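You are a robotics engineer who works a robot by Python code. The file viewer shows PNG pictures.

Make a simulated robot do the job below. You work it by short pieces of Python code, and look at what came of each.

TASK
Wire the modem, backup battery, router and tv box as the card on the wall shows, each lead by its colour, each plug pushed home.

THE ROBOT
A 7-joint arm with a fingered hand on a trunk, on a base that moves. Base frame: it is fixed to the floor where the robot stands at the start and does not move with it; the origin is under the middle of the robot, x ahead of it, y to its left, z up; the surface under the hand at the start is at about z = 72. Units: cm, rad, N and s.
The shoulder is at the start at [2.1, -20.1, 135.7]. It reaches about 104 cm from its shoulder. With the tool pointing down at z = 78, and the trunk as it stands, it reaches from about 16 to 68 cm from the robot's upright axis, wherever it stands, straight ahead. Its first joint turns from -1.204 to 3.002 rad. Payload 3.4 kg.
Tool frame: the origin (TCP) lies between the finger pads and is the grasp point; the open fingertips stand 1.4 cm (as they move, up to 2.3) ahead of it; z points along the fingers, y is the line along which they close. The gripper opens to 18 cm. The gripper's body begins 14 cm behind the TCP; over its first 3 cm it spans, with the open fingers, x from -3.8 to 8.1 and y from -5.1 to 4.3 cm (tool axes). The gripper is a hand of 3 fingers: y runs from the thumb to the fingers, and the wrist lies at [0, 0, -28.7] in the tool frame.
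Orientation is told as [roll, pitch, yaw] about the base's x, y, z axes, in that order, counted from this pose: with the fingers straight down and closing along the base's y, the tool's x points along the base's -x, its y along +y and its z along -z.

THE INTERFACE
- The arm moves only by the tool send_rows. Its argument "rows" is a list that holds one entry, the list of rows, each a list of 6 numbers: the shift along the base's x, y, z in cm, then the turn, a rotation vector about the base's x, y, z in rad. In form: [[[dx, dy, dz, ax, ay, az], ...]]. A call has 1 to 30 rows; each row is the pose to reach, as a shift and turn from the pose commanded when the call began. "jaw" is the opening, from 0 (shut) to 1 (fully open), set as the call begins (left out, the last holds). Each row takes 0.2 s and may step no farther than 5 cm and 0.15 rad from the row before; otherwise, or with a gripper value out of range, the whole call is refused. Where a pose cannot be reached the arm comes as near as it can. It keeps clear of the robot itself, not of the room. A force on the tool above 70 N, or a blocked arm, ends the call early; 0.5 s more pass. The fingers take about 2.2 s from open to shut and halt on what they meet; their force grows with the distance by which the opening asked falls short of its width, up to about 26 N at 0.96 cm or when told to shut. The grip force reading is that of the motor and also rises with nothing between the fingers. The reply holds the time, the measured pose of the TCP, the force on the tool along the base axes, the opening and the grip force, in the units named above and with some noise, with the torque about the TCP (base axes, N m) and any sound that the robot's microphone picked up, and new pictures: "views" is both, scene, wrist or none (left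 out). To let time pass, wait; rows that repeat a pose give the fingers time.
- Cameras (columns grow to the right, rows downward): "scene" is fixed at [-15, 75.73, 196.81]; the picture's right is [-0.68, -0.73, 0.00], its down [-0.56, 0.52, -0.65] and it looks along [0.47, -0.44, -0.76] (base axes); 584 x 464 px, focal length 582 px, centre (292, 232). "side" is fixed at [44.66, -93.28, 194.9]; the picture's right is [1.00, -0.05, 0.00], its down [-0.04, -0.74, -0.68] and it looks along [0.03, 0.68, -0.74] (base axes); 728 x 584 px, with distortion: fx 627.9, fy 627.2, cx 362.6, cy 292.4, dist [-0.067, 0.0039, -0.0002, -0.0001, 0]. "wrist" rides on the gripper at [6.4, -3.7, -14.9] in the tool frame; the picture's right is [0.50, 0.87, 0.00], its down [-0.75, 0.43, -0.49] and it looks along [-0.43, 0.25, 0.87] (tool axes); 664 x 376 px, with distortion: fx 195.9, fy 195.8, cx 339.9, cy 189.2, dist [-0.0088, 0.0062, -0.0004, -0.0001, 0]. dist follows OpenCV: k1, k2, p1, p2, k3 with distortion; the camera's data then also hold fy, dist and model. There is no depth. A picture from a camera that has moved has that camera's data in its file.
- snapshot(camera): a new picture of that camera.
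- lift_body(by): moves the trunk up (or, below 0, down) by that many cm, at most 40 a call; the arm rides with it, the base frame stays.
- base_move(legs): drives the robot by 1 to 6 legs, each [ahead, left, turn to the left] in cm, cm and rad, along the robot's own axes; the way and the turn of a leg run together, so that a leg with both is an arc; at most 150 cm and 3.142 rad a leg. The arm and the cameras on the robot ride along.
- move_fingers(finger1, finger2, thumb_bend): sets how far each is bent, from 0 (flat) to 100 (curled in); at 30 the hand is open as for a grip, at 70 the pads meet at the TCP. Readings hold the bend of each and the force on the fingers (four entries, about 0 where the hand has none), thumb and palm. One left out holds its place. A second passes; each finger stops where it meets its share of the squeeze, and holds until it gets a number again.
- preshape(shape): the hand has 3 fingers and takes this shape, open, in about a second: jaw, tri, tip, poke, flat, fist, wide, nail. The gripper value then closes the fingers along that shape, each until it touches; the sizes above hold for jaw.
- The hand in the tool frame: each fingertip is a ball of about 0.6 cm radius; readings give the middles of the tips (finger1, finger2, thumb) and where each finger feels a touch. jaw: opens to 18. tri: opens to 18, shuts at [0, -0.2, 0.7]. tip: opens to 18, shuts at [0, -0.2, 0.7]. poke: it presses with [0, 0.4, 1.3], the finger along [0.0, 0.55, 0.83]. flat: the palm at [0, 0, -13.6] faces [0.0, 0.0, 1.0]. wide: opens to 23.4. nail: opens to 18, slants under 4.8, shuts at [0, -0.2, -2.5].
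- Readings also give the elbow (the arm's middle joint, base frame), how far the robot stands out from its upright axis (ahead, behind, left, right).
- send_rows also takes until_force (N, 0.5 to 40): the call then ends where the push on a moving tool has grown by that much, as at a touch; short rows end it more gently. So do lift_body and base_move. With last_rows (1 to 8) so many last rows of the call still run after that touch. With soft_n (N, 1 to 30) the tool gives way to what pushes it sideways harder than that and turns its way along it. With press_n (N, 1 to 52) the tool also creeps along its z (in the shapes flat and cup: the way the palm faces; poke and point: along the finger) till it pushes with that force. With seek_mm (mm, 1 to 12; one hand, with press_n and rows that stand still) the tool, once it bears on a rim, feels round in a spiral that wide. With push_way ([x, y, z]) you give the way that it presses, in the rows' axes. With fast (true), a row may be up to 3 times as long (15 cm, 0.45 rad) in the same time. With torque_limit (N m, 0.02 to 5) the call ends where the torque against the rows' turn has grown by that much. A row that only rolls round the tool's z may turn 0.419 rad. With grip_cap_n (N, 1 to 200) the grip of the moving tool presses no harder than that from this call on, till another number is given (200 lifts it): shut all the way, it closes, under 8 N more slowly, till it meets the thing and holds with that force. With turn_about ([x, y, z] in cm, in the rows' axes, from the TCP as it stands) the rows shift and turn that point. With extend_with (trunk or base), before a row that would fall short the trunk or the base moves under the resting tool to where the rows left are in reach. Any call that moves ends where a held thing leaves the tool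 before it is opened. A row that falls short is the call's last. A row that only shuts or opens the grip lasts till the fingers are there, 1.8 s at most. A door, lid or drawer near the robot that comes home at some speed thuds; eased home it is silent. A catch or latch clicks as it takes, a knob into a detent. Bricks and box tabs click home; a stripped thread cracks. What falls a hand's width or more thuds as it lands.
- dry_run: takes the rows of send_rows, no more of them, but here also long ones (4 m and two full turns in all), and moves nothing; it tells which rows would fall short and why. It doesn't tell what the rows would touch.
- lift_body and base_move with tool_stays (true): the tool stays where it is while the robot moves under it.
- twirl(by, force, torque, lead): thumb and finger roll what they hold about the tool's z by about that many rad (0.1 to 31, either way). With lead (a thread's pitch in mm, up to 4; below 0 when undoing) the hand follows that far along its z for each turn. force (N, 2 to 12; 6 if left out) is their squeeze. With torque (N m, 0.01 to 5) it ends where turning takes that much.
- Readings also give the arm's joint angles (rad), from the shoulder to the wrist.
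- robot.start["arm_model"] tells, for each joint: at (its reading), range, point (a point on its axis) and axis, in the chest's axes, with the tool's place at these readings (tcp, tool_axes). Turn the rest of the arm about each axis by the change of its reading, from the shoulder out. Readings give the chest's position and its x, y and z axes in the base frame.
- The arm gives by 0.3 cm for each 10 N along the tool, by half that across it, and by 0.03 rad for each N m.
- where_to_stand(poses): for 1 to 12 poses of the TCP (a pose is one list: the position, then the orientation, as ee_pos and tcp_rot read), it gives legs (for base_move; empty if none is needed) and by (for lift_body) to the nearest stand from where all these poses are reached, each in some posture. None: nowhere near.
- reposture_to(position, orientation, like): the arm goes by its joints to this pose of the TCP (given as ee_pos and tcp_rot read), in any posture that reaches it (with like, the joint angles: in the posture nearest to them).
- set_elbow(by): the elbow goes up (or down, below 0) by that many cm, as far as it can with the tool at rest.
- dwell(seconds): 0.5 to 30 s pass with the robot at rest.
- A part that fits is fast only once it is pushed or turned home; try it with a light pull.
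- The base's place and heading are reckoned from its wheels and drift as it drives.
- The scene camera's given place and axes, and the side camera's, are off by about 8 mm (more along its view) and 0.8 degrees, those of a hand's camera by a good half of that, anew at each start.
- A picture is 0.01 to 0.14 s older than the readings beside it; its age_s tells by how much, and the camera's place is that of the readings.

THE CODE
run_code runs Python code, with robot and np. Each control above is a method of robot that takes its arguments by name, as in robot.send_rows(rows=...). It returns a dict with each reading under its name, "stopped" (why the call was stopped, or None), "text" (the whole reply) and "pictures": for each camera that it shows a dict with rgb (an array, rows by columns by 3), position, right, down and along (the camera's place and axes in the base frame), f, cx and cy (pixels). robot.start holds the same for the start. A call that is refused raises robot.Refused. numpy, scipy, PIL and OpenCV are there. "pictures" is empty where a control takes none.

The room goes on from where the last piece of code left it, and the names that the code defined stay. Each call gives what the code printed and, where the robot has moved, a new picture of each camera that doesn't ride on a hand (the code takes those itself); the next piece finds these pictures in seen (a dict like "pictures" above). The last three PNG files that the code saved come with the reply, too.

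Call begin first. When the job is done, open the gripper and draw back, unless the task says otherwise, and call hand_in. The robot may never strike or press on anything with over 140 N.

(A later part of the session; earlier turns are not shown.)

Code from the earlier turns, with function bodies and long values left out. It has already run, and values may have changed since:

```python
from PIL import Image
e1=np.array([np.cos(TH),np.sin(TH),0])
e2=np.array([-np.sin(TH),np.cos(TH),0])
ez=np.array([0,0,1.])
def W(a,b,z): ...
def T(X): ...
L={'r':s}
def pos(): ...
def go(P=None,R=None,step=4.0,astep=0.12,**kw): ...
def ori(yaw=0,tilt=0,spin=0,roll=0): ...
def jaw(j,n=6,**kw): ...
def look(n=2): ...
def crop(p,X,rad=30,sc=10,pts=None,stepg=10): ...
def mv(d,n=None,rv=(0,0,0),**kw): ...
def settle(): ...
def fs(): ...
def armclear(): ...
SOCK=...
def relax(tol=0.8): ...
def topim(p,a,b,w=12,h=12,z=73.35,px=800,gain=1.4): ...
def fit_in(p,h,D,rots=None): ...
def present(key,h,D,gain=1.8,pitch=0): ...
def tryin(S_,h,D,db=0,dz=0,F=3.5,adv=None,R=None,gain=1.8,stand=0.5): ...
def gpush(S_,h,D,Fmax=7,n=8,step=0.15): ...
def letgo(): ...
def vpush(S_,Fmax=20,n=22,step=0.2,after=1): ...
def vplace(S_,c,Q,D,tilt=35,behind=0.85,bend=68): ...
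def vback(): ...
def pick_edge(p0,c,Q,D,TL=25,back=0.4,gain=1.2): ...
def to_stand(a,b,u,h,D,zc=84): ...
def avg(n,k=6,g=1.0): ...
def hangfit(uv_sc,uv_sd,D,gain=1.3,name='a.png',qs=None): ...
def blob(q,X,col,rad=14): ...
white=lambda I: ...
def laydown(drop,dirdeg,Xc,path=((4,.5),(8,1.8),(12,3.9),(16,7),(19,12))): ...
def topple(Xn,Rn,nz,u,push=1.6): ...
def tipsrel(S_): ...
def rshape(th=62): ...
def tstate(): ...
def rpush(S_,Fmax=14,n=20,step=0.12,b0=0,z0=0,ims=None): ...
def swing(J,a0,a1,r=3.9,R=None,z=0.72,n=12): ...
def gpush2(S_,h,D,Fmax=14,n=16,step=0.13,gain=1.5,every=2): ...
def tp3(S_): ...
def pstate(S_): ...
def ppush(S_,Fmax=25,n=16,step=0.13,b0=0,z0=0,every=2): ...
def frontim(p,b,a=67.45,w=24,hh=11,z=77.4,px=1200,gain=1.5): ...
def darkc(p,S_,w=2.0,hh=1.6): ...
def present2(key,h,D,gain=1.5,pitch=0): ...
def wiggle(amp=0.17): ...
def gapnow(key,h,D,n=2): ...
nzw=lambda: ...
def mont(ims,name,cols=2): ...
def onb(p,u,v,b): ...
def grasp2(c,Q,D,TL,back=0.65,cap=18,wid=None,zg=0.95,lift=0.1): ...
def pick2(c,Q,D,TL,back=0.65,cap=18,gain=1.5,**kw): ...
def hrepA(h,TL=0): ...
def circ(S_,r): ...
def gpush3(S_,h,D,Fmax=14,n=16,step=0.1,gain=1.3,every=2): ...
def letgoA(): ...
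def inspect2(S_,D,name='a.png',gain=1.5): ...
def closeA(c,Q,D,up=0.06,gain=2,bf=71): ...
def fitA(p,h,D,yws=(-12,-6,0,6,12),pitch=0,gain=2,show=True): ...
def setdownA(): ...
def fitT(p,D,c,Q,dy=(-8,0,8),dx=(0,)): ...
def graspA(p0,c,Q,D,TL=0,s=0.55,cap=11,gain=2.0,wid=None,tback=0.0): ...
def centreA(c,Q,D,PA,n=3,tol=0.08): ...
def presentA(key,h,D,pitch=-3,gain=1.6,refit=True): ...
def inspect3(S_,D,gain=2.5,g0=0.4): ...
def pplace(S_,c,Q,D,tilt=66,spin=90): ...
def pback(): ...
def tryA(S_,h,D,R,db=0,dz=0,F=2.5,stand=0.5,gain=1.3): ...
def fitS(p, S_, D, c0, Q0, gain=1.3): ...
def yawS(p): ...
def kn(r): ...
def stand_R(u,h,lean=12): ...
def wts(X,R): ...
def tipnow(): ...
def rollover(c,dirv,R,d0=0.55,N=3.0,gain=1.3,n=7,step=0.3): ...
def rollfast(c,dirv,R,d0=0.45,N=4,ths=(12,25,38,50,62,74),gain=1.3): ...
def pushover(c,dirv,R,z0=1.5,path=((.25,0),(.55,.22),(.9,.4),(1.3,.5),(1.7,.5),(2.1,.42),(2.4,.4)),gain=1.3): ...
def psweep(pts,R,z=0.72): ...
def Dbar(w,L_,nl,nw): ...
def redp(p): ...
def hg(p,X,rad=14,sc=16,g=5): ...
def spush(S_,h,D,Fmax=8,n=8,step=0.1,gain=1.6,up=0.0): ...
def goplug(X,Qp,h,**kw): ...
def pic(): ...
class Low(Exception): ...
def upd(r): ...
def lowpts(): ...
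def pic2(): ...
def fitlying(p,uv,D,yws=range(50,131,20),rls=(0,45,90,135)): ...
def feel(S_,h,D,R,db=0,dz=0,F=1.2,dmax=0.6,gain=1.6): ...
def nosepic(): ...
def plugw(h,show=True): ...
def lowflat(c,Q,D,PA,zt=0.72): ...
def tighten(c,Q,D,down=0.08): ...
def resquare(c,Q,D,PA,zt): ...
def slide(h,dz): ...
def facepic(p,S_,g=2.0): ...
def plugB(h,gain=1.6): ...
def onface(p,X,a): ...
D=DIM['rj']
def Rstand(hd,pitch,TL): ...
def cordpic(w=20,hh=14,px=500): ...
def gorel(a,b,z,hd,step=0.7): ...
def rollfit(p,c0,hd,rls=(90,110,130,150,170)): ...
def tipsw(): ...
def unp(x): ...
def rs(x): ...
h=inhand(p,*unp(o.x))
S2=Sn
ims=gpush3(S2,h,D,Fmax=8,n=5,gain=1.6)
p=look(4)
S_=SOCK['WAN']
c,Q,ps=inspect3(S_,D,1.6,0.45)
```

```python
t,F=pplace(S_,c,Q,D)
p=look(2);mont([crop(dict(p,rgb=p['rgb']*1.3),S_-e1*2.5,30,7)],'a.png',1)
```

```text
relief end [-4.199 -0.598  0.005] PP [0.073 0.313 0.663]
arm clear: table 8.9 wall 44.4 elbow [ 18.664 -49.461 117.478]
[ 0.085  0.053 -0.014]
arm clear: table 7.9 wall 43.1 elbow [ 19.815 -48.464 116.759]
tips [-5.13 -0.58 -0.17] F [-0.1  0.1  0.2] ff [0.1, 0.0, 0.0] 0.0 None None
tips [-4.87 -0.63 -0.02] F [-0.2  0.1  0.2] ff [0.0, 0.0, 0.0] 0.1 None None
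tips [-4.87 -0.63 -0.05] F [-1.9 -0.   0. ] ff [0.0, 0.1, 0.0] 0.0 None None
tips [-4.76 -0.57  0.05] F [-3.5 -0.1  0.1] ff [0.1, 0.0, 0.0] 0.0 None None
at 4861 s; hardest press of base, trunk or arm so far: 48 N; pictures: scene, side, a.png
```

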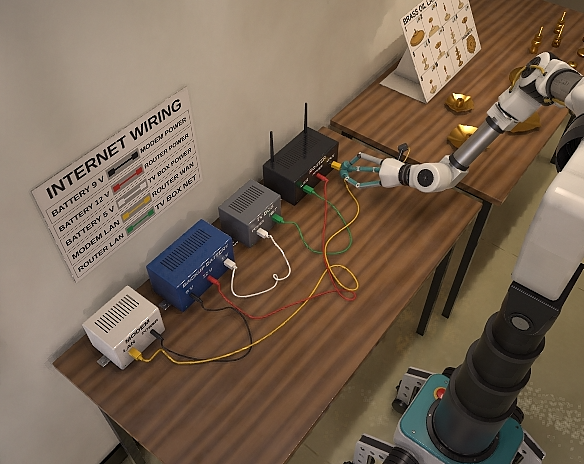

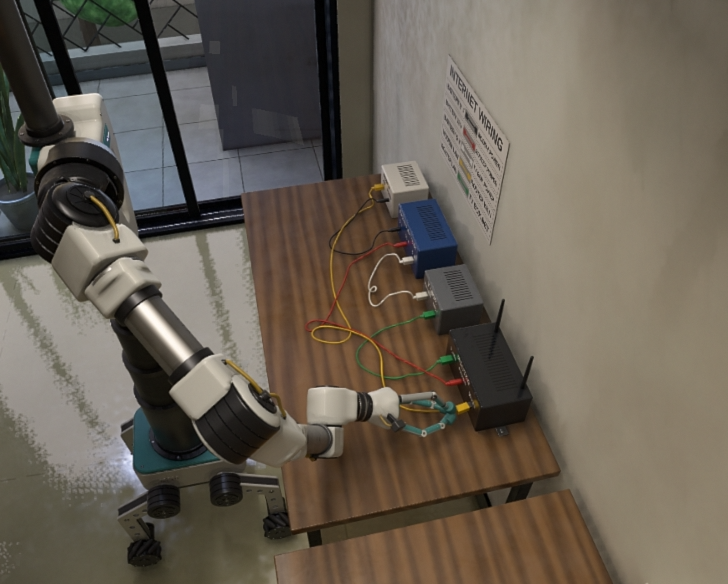

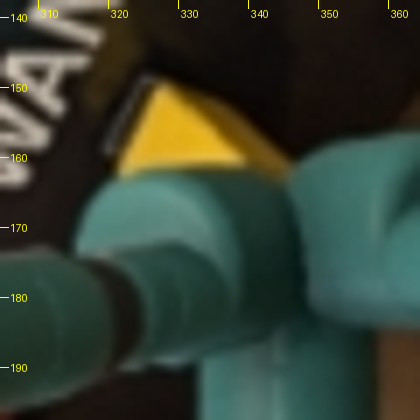

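```python
mv(e2*0.12,2);ims=ppush(S_,28,n=20,b0=-0.05);armclear();print(L['heard'])
mont(ims[-6:],'a.png',3)
```

```text
tips [-4.81 -0.51 -0.06] F [-4.  -0.7 -0. ] ff [0.1, 0.0, 0.1] 0.0 None None
tips [-4.74 -0.41 -0.08] F [-5.  -0.8 -0.3] ff [0.0, 0.1, 0.0] 0.0 None None
tips [-4.7  -0.39 -0.1 ] F [-6.4 -1.2 -0.2] ff [0.0, 0.1, 0.1] 0.0 None None
tips [-4.71 -0.28 -0.18] F [-7.6 -1.1  0.2] ff [0.0, 0.1, 0.0] 0.0 None None
tips [-4.59 -0.15 -0.1 ] F [-8.9 -1.4 -0.2] ff [0.1, 0.1, 0.1] 0.0 None None
tips [-4.63 -0.13 -0.1 ] F [-10.9  -1.1   0.5] ff [0.1, 0.0, 0.0] 0.1 None None
tips [-4.52 -0.03  0.  ] F [-12.3  -1.1   0.1] ff [0.1, 0.0, 0.0] 0.0 None None
** EXTRA {'heard': 'snap'}
tips [-4.19 -0.02 -0.01] F [-8.2 -0.3 -0.2] ff [0.1, 0.0, 0.0] 0.0 None snap
tips [-4.17  0.   -0.01] F [-9.8 -0.2  0.7] ff [0.0, 0.0, 0.0] 0.0 None snap
arm clear: table 8.2 wall 41.9 elbow [ 20.279 -48.092 116.667]
snap
at 4875 s; hardest press of base, trunk or arm so far: 48 N; pictures: scene, side, a.png
```

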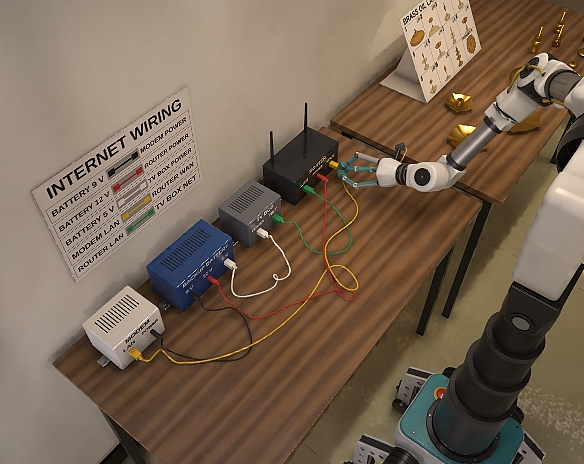

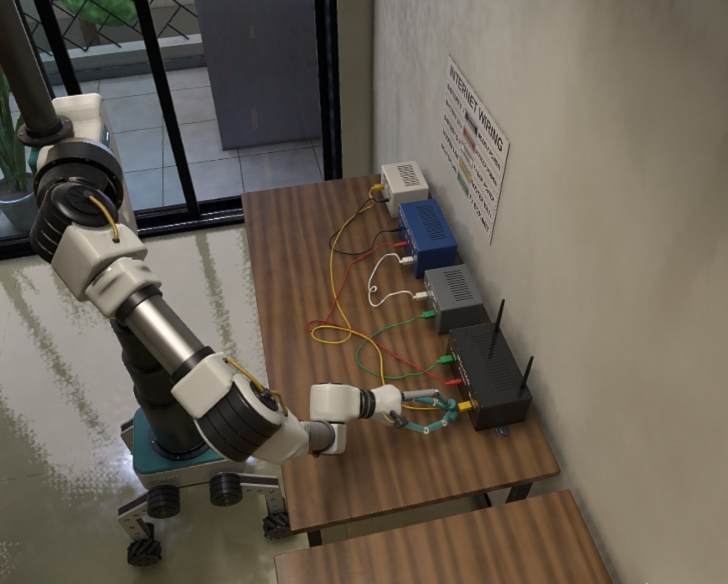

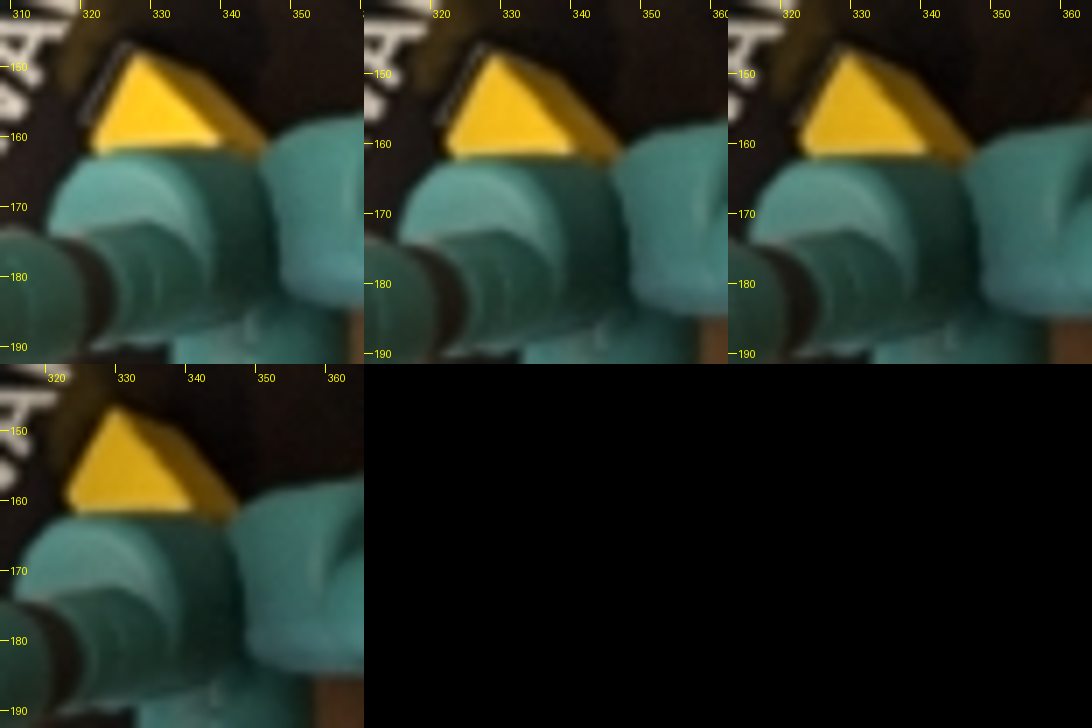

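```python
for k in range(4):
    mv(e1*0.12,2);t,F=pstate(S_)
    if -F[0]>13: break
mv(-e1*1.0,5);pstate(S_);mv(-e1*1.4,5,until_force=2);pstate(S_)
mv(-e1*1.0+ez*1.5,4,until_force=2);pstate(S_);mv(-e1*0.5+ez*2.5,4,until_force=2);pstate(S_)
p=look(2);mont([crop(dict(p,rgb=p['rgb']*1.5),S_-e1*5,70,4)],'a.png',1)
```

```text
tips [-4.19  0.03 -0.02] F [-12.5  -0.2   0.7] ff [0.0, 0.0, 0.1] 0.0 None snap
tips [-4.2   0.05 -0.03] F [-14.   -0.2   0.9] ff [0.0, 0.0, 0.0] 0.0 None snap
tips [-4.59 -0.14  0.05] F [-0.   0.1 -0.3] ff [0.0, 0.0, 0.0] 0.1 None snap
tips [-5.81 -0.17 -0.03] F [0.2 0.4 0. ] ff [0.0, 0.0, 0.0] 0.0 None snap
tips [-6.76 -0.1   1.57] F [ 0.   0.  -0.4] ff [0.0, 0.0, 0.0] 0.0 None snap
tips [-7.31 -0.15  4.14] F [-0.4 -0.1  0.1] ff [0.0, 0.0, 0.0] 0.0 None snap
at 4888 s; hardest press of base, trunk or arm so far: 48 N; pictures: scene, side, a.png
```

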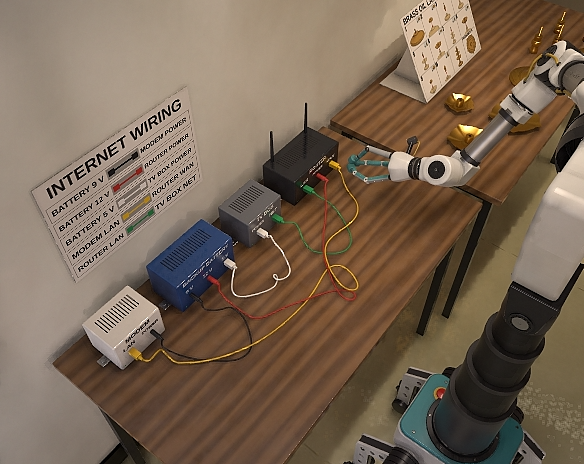

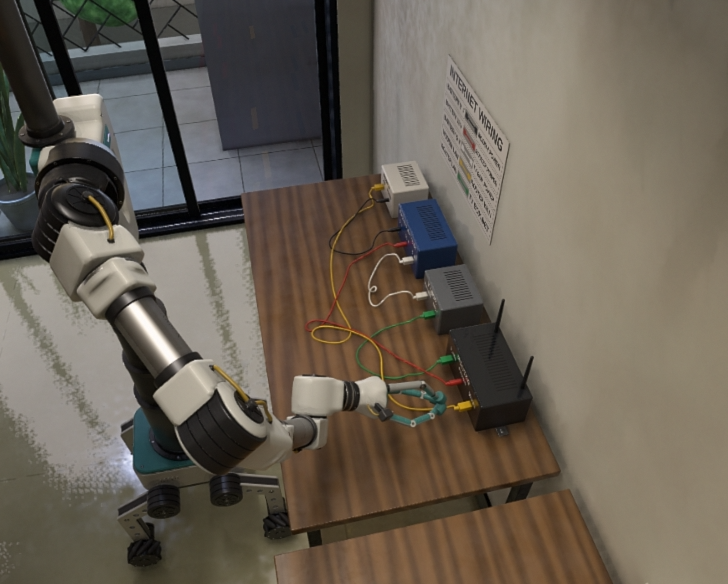

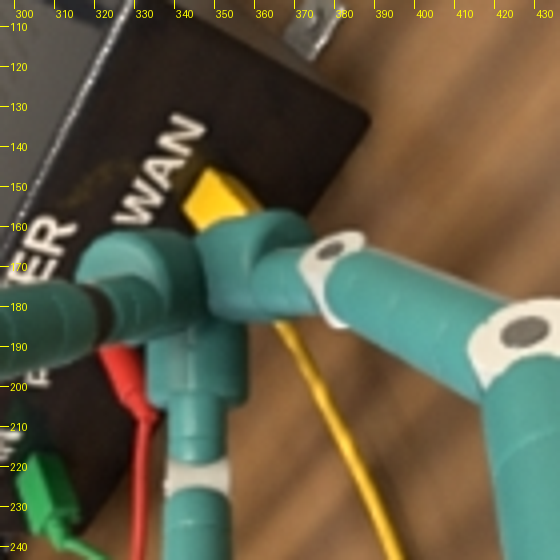

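```python
go(pos()+W(-1,0,3),ori(0,35,40));upd(robot.preshape(shape='jaw'));jaw(0.75,8)
ims=[];ims2=[]
for b_ in (-25,-0.5,21.5):
    go(W(58,b_,92),ori(0,10,-30),step=3);go(W(61,b_,87),ori(0,5,-30));p=look(4);armclear()
    ims.append(topim(p,64.5,b_,21,8,77.0,1050,1.7))
    go(W(57,b_,85),ori(0,35,-30));p=look(4);ims2.append(frontim(p,b_,a=66.9,w=21,hh=11,px=800,gain=1.6))
mont(ims,'a.png',1);mont(ims2,'b.png',1)
```

```text
arm clear: table 38.0 wall 19.4 elbow [ 29.192 -44.16  126.214]
arm clear: table 37.7 wall 19.5 elbow [ 36.42  -28.594 122.67 ]
arm clear: table 37.7 wall 19.2 elbow [ 34.856  -5.058 121.805]
at 4917 s; hardest press of base, trunk or arm so far: 48 N; pictures: scene, side, a.png, b.png
```

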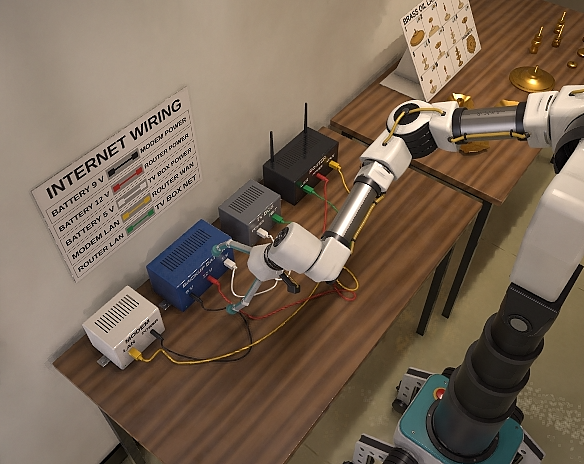

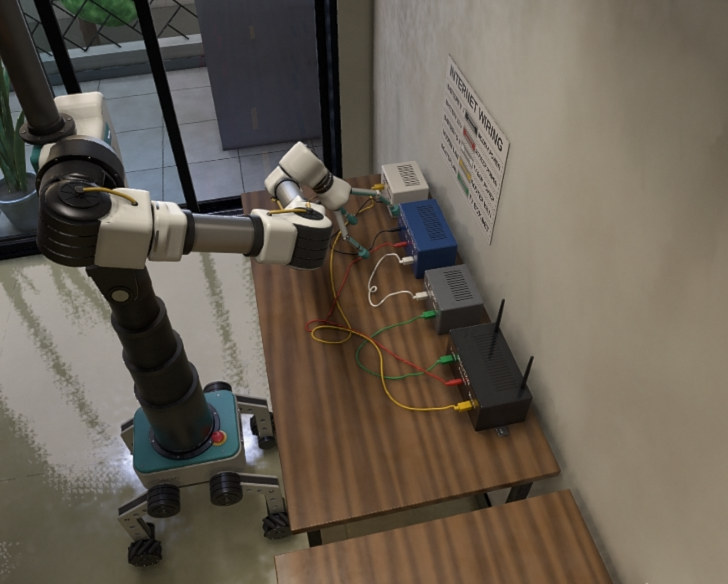

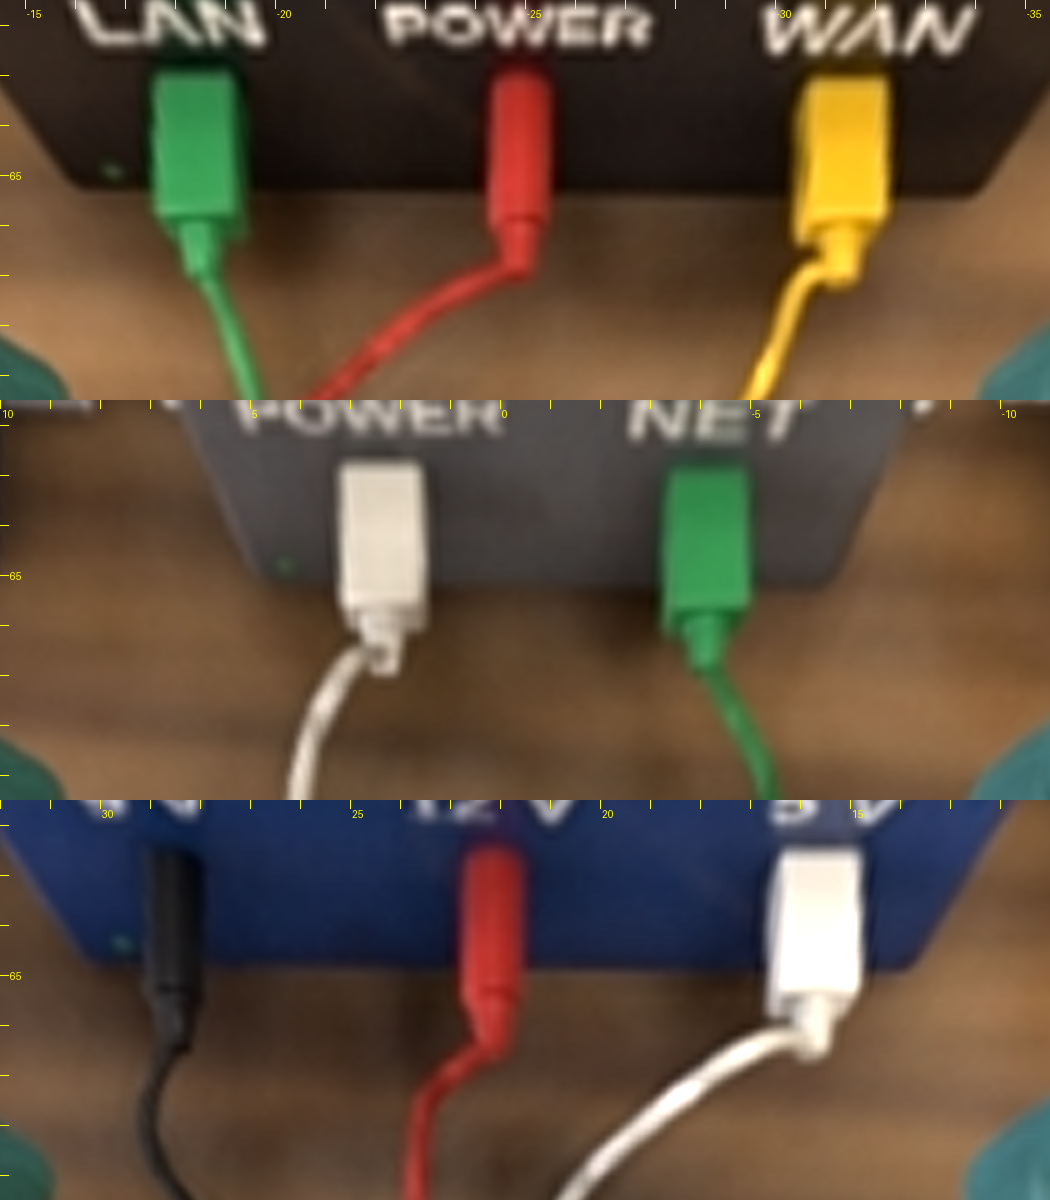

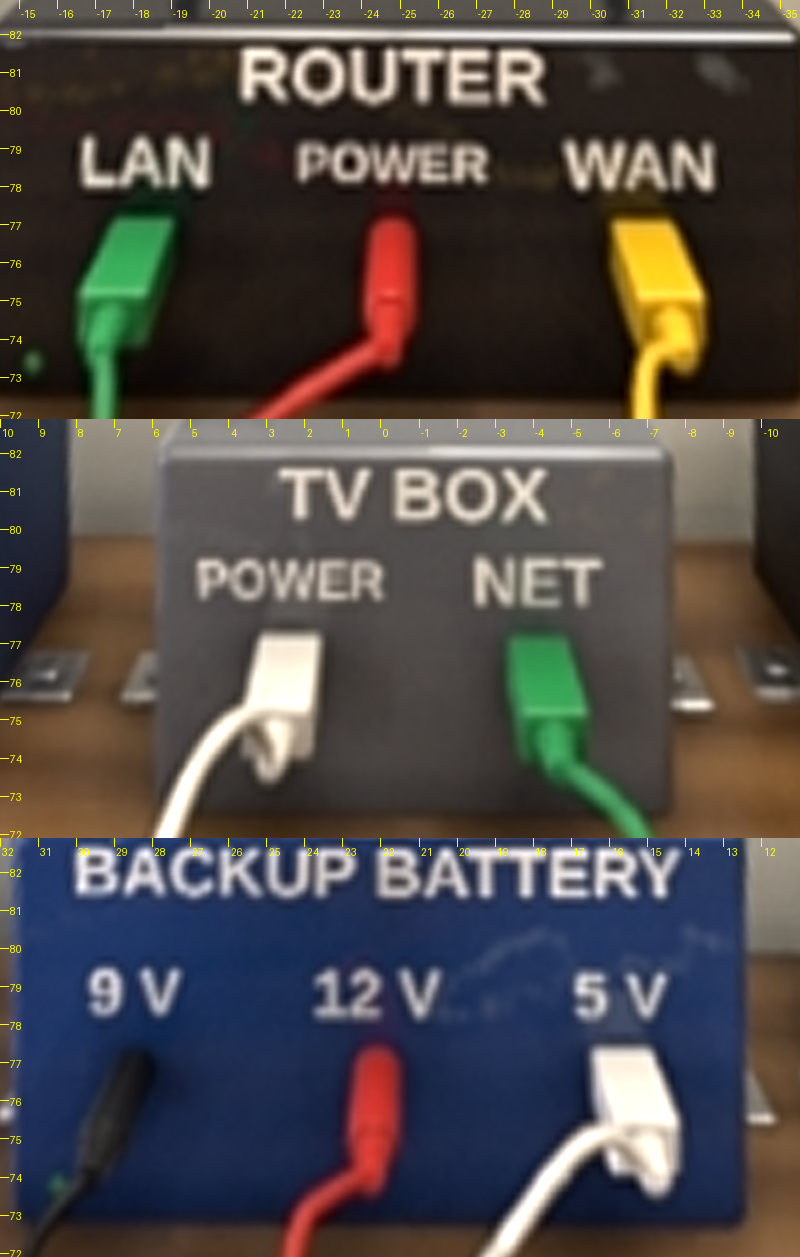

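```python
go(W(50,15,95),ori(0,15,-30),step=3)
r=upd(robot.base_move(legs=[[0,25,0]]));print(r['stopped'],T(pos()))
go(W(58,44,92),ori(0,12,-30),step=3);go(W(61,44,87),ori(0,8,-30));p=look(4);armclear()
im1=topim(p,64.5,44.5,16,8,77.0,800,1.4)
go(W(57,44,85),ori(0,35,-30));p=look(4);im2=frontim(p,44.5,a=67.4,w=16,hh=11,px=600,gain=1.3)
mont([im1,im2],'a.png',2)
ps=seen['scene'];Image.fromarray(np.asarray(robot.snapshot(camera='scene')['pictures']['scene']['rgb']).astype(np.uint8)).crop((20,80,220,290)).resize((800,840),Image.LANCZOS).save('b.png')
```

```text
None [50.347 40.319 94.87 ]
GO! None err [ 0.166 -1.16   0.09 ] time_s: 4922.7
ee_pos: [49.83, 52.07, 92.09]
tcp_rot: [0.117, -0.174, -0.362]
force: [0.7, -0.4, 0.2]
wrist_torque: [0.03, 0.02, -0.02]
gripper_width: 13.54
gripper_force: 0.0
shape: jaw
bend: [40.0, 40.0, 40.0]
finger forces: [0.0, 0.0, 0.0, 0.0, 0.1, 0.0]
fingertips: [[6.41, 3.73, 0.76], [-6.46, 3
arm clear: table 36.9 wall 20.8 elbow [ 36.276  15.874 121.013]
at 4928 s; hardest press of base, trunk or arm so far: 48 N; pictures: scene, side, a.png, b.png
```

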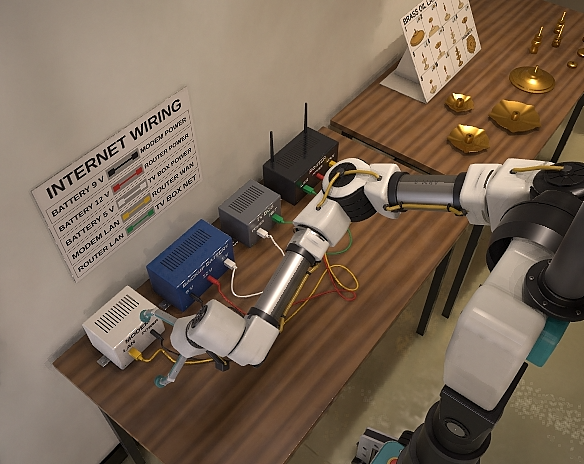

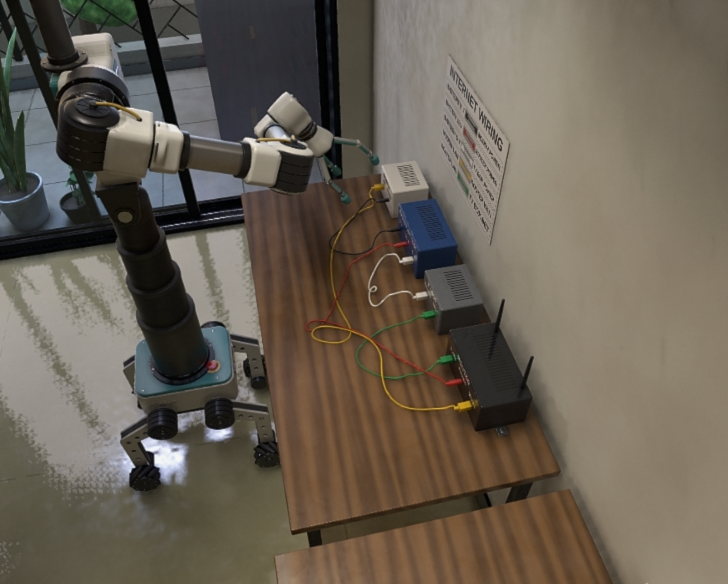

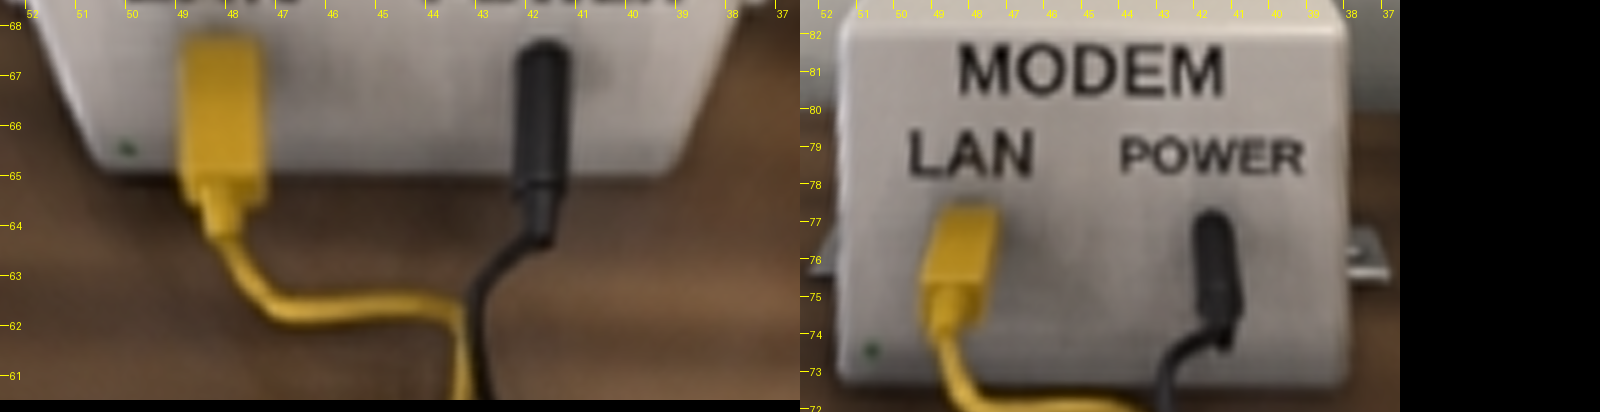

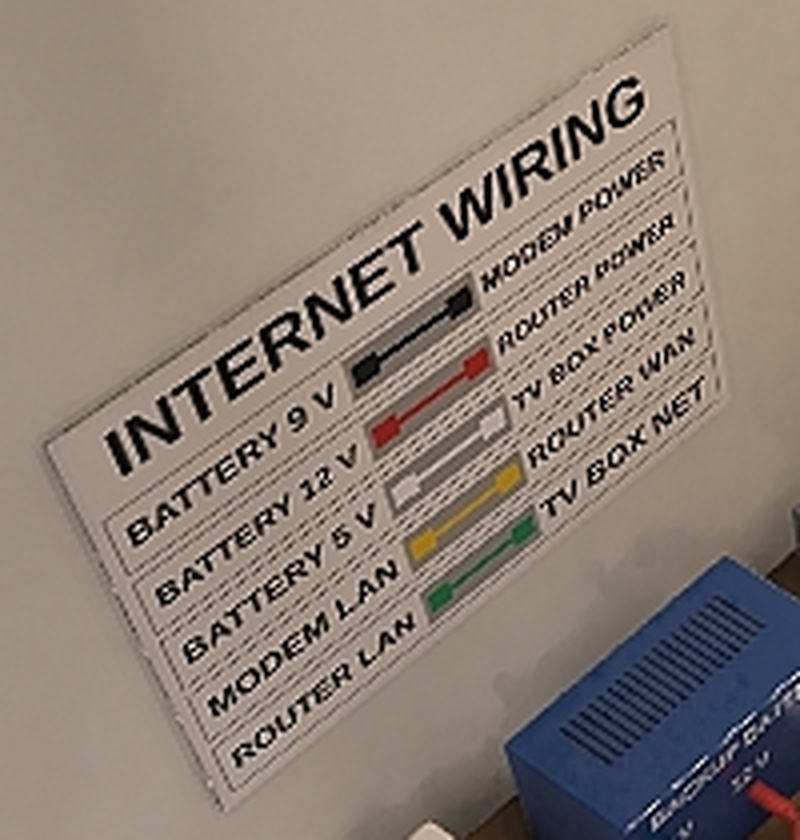

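```python
r=go(W(48,30,98),ori(0,10,-30),step=3)
r=go(W(40,15,102),ori(0,0,-30),step=3)
r=jaw(1.0,10)
s=robot.snapshot(camera='wrist')
print(s['text'])
from PIL import Image
Image.fromarray(s['pictures']['wrist']['rgb']).resize((1328,752),Image.LANCZOS).save('final_wrist.png')
```

```text
taken
at 4935 s; hardest press of base, trunk or arm so far: 48 N; pictures: scene, side, final_wrist.png
```

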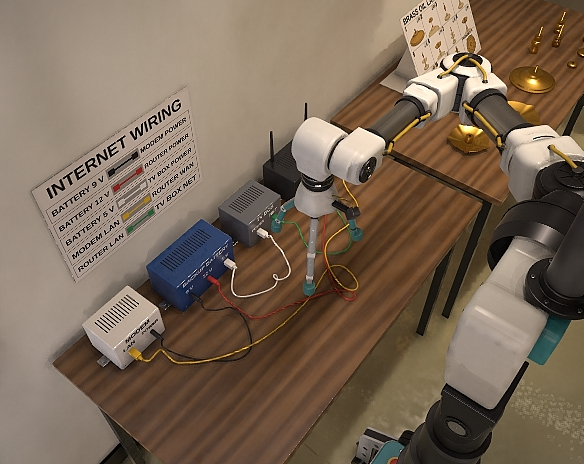

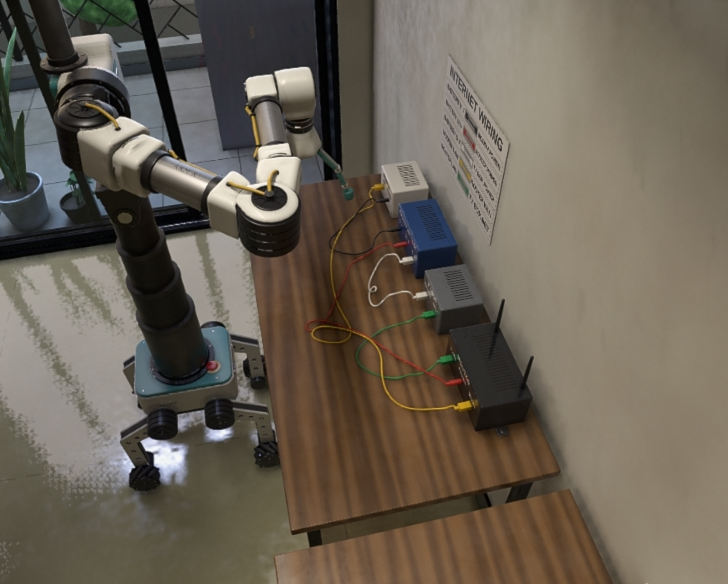

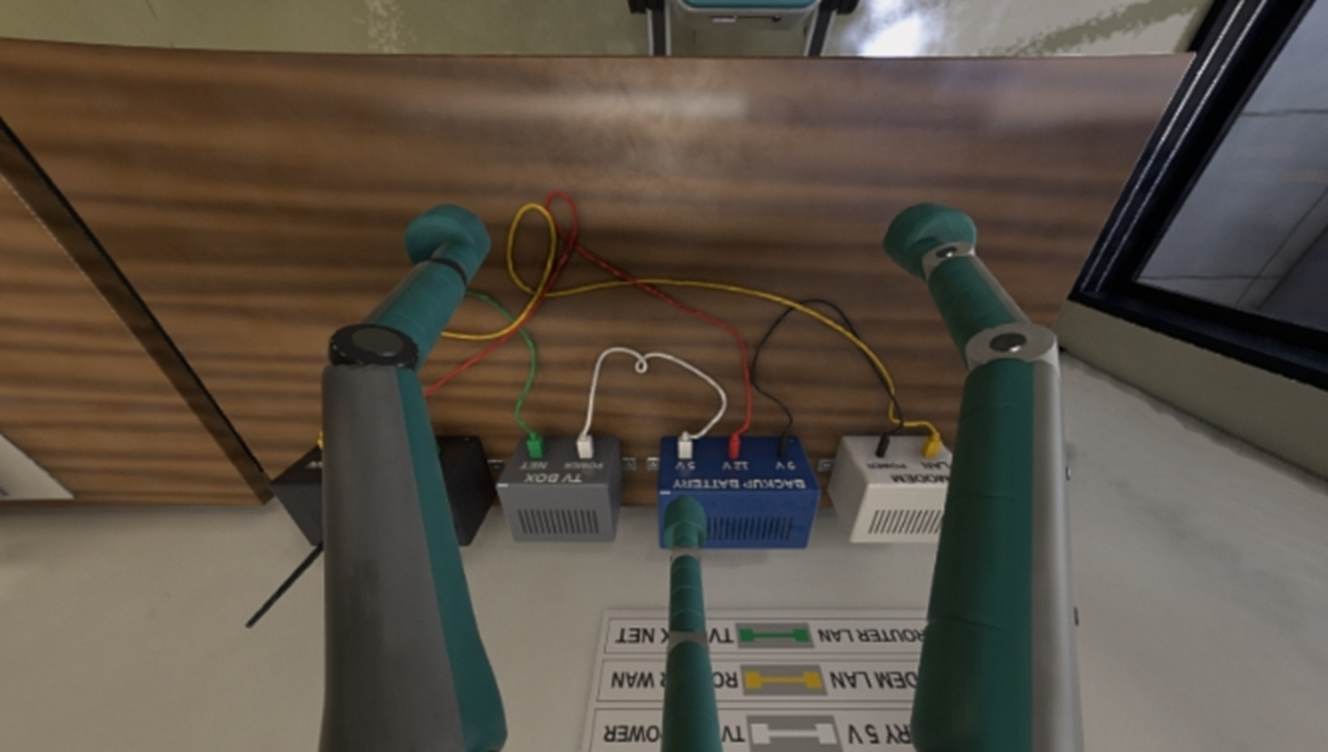

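Request:
hand_in()

```text
Handed in.
```

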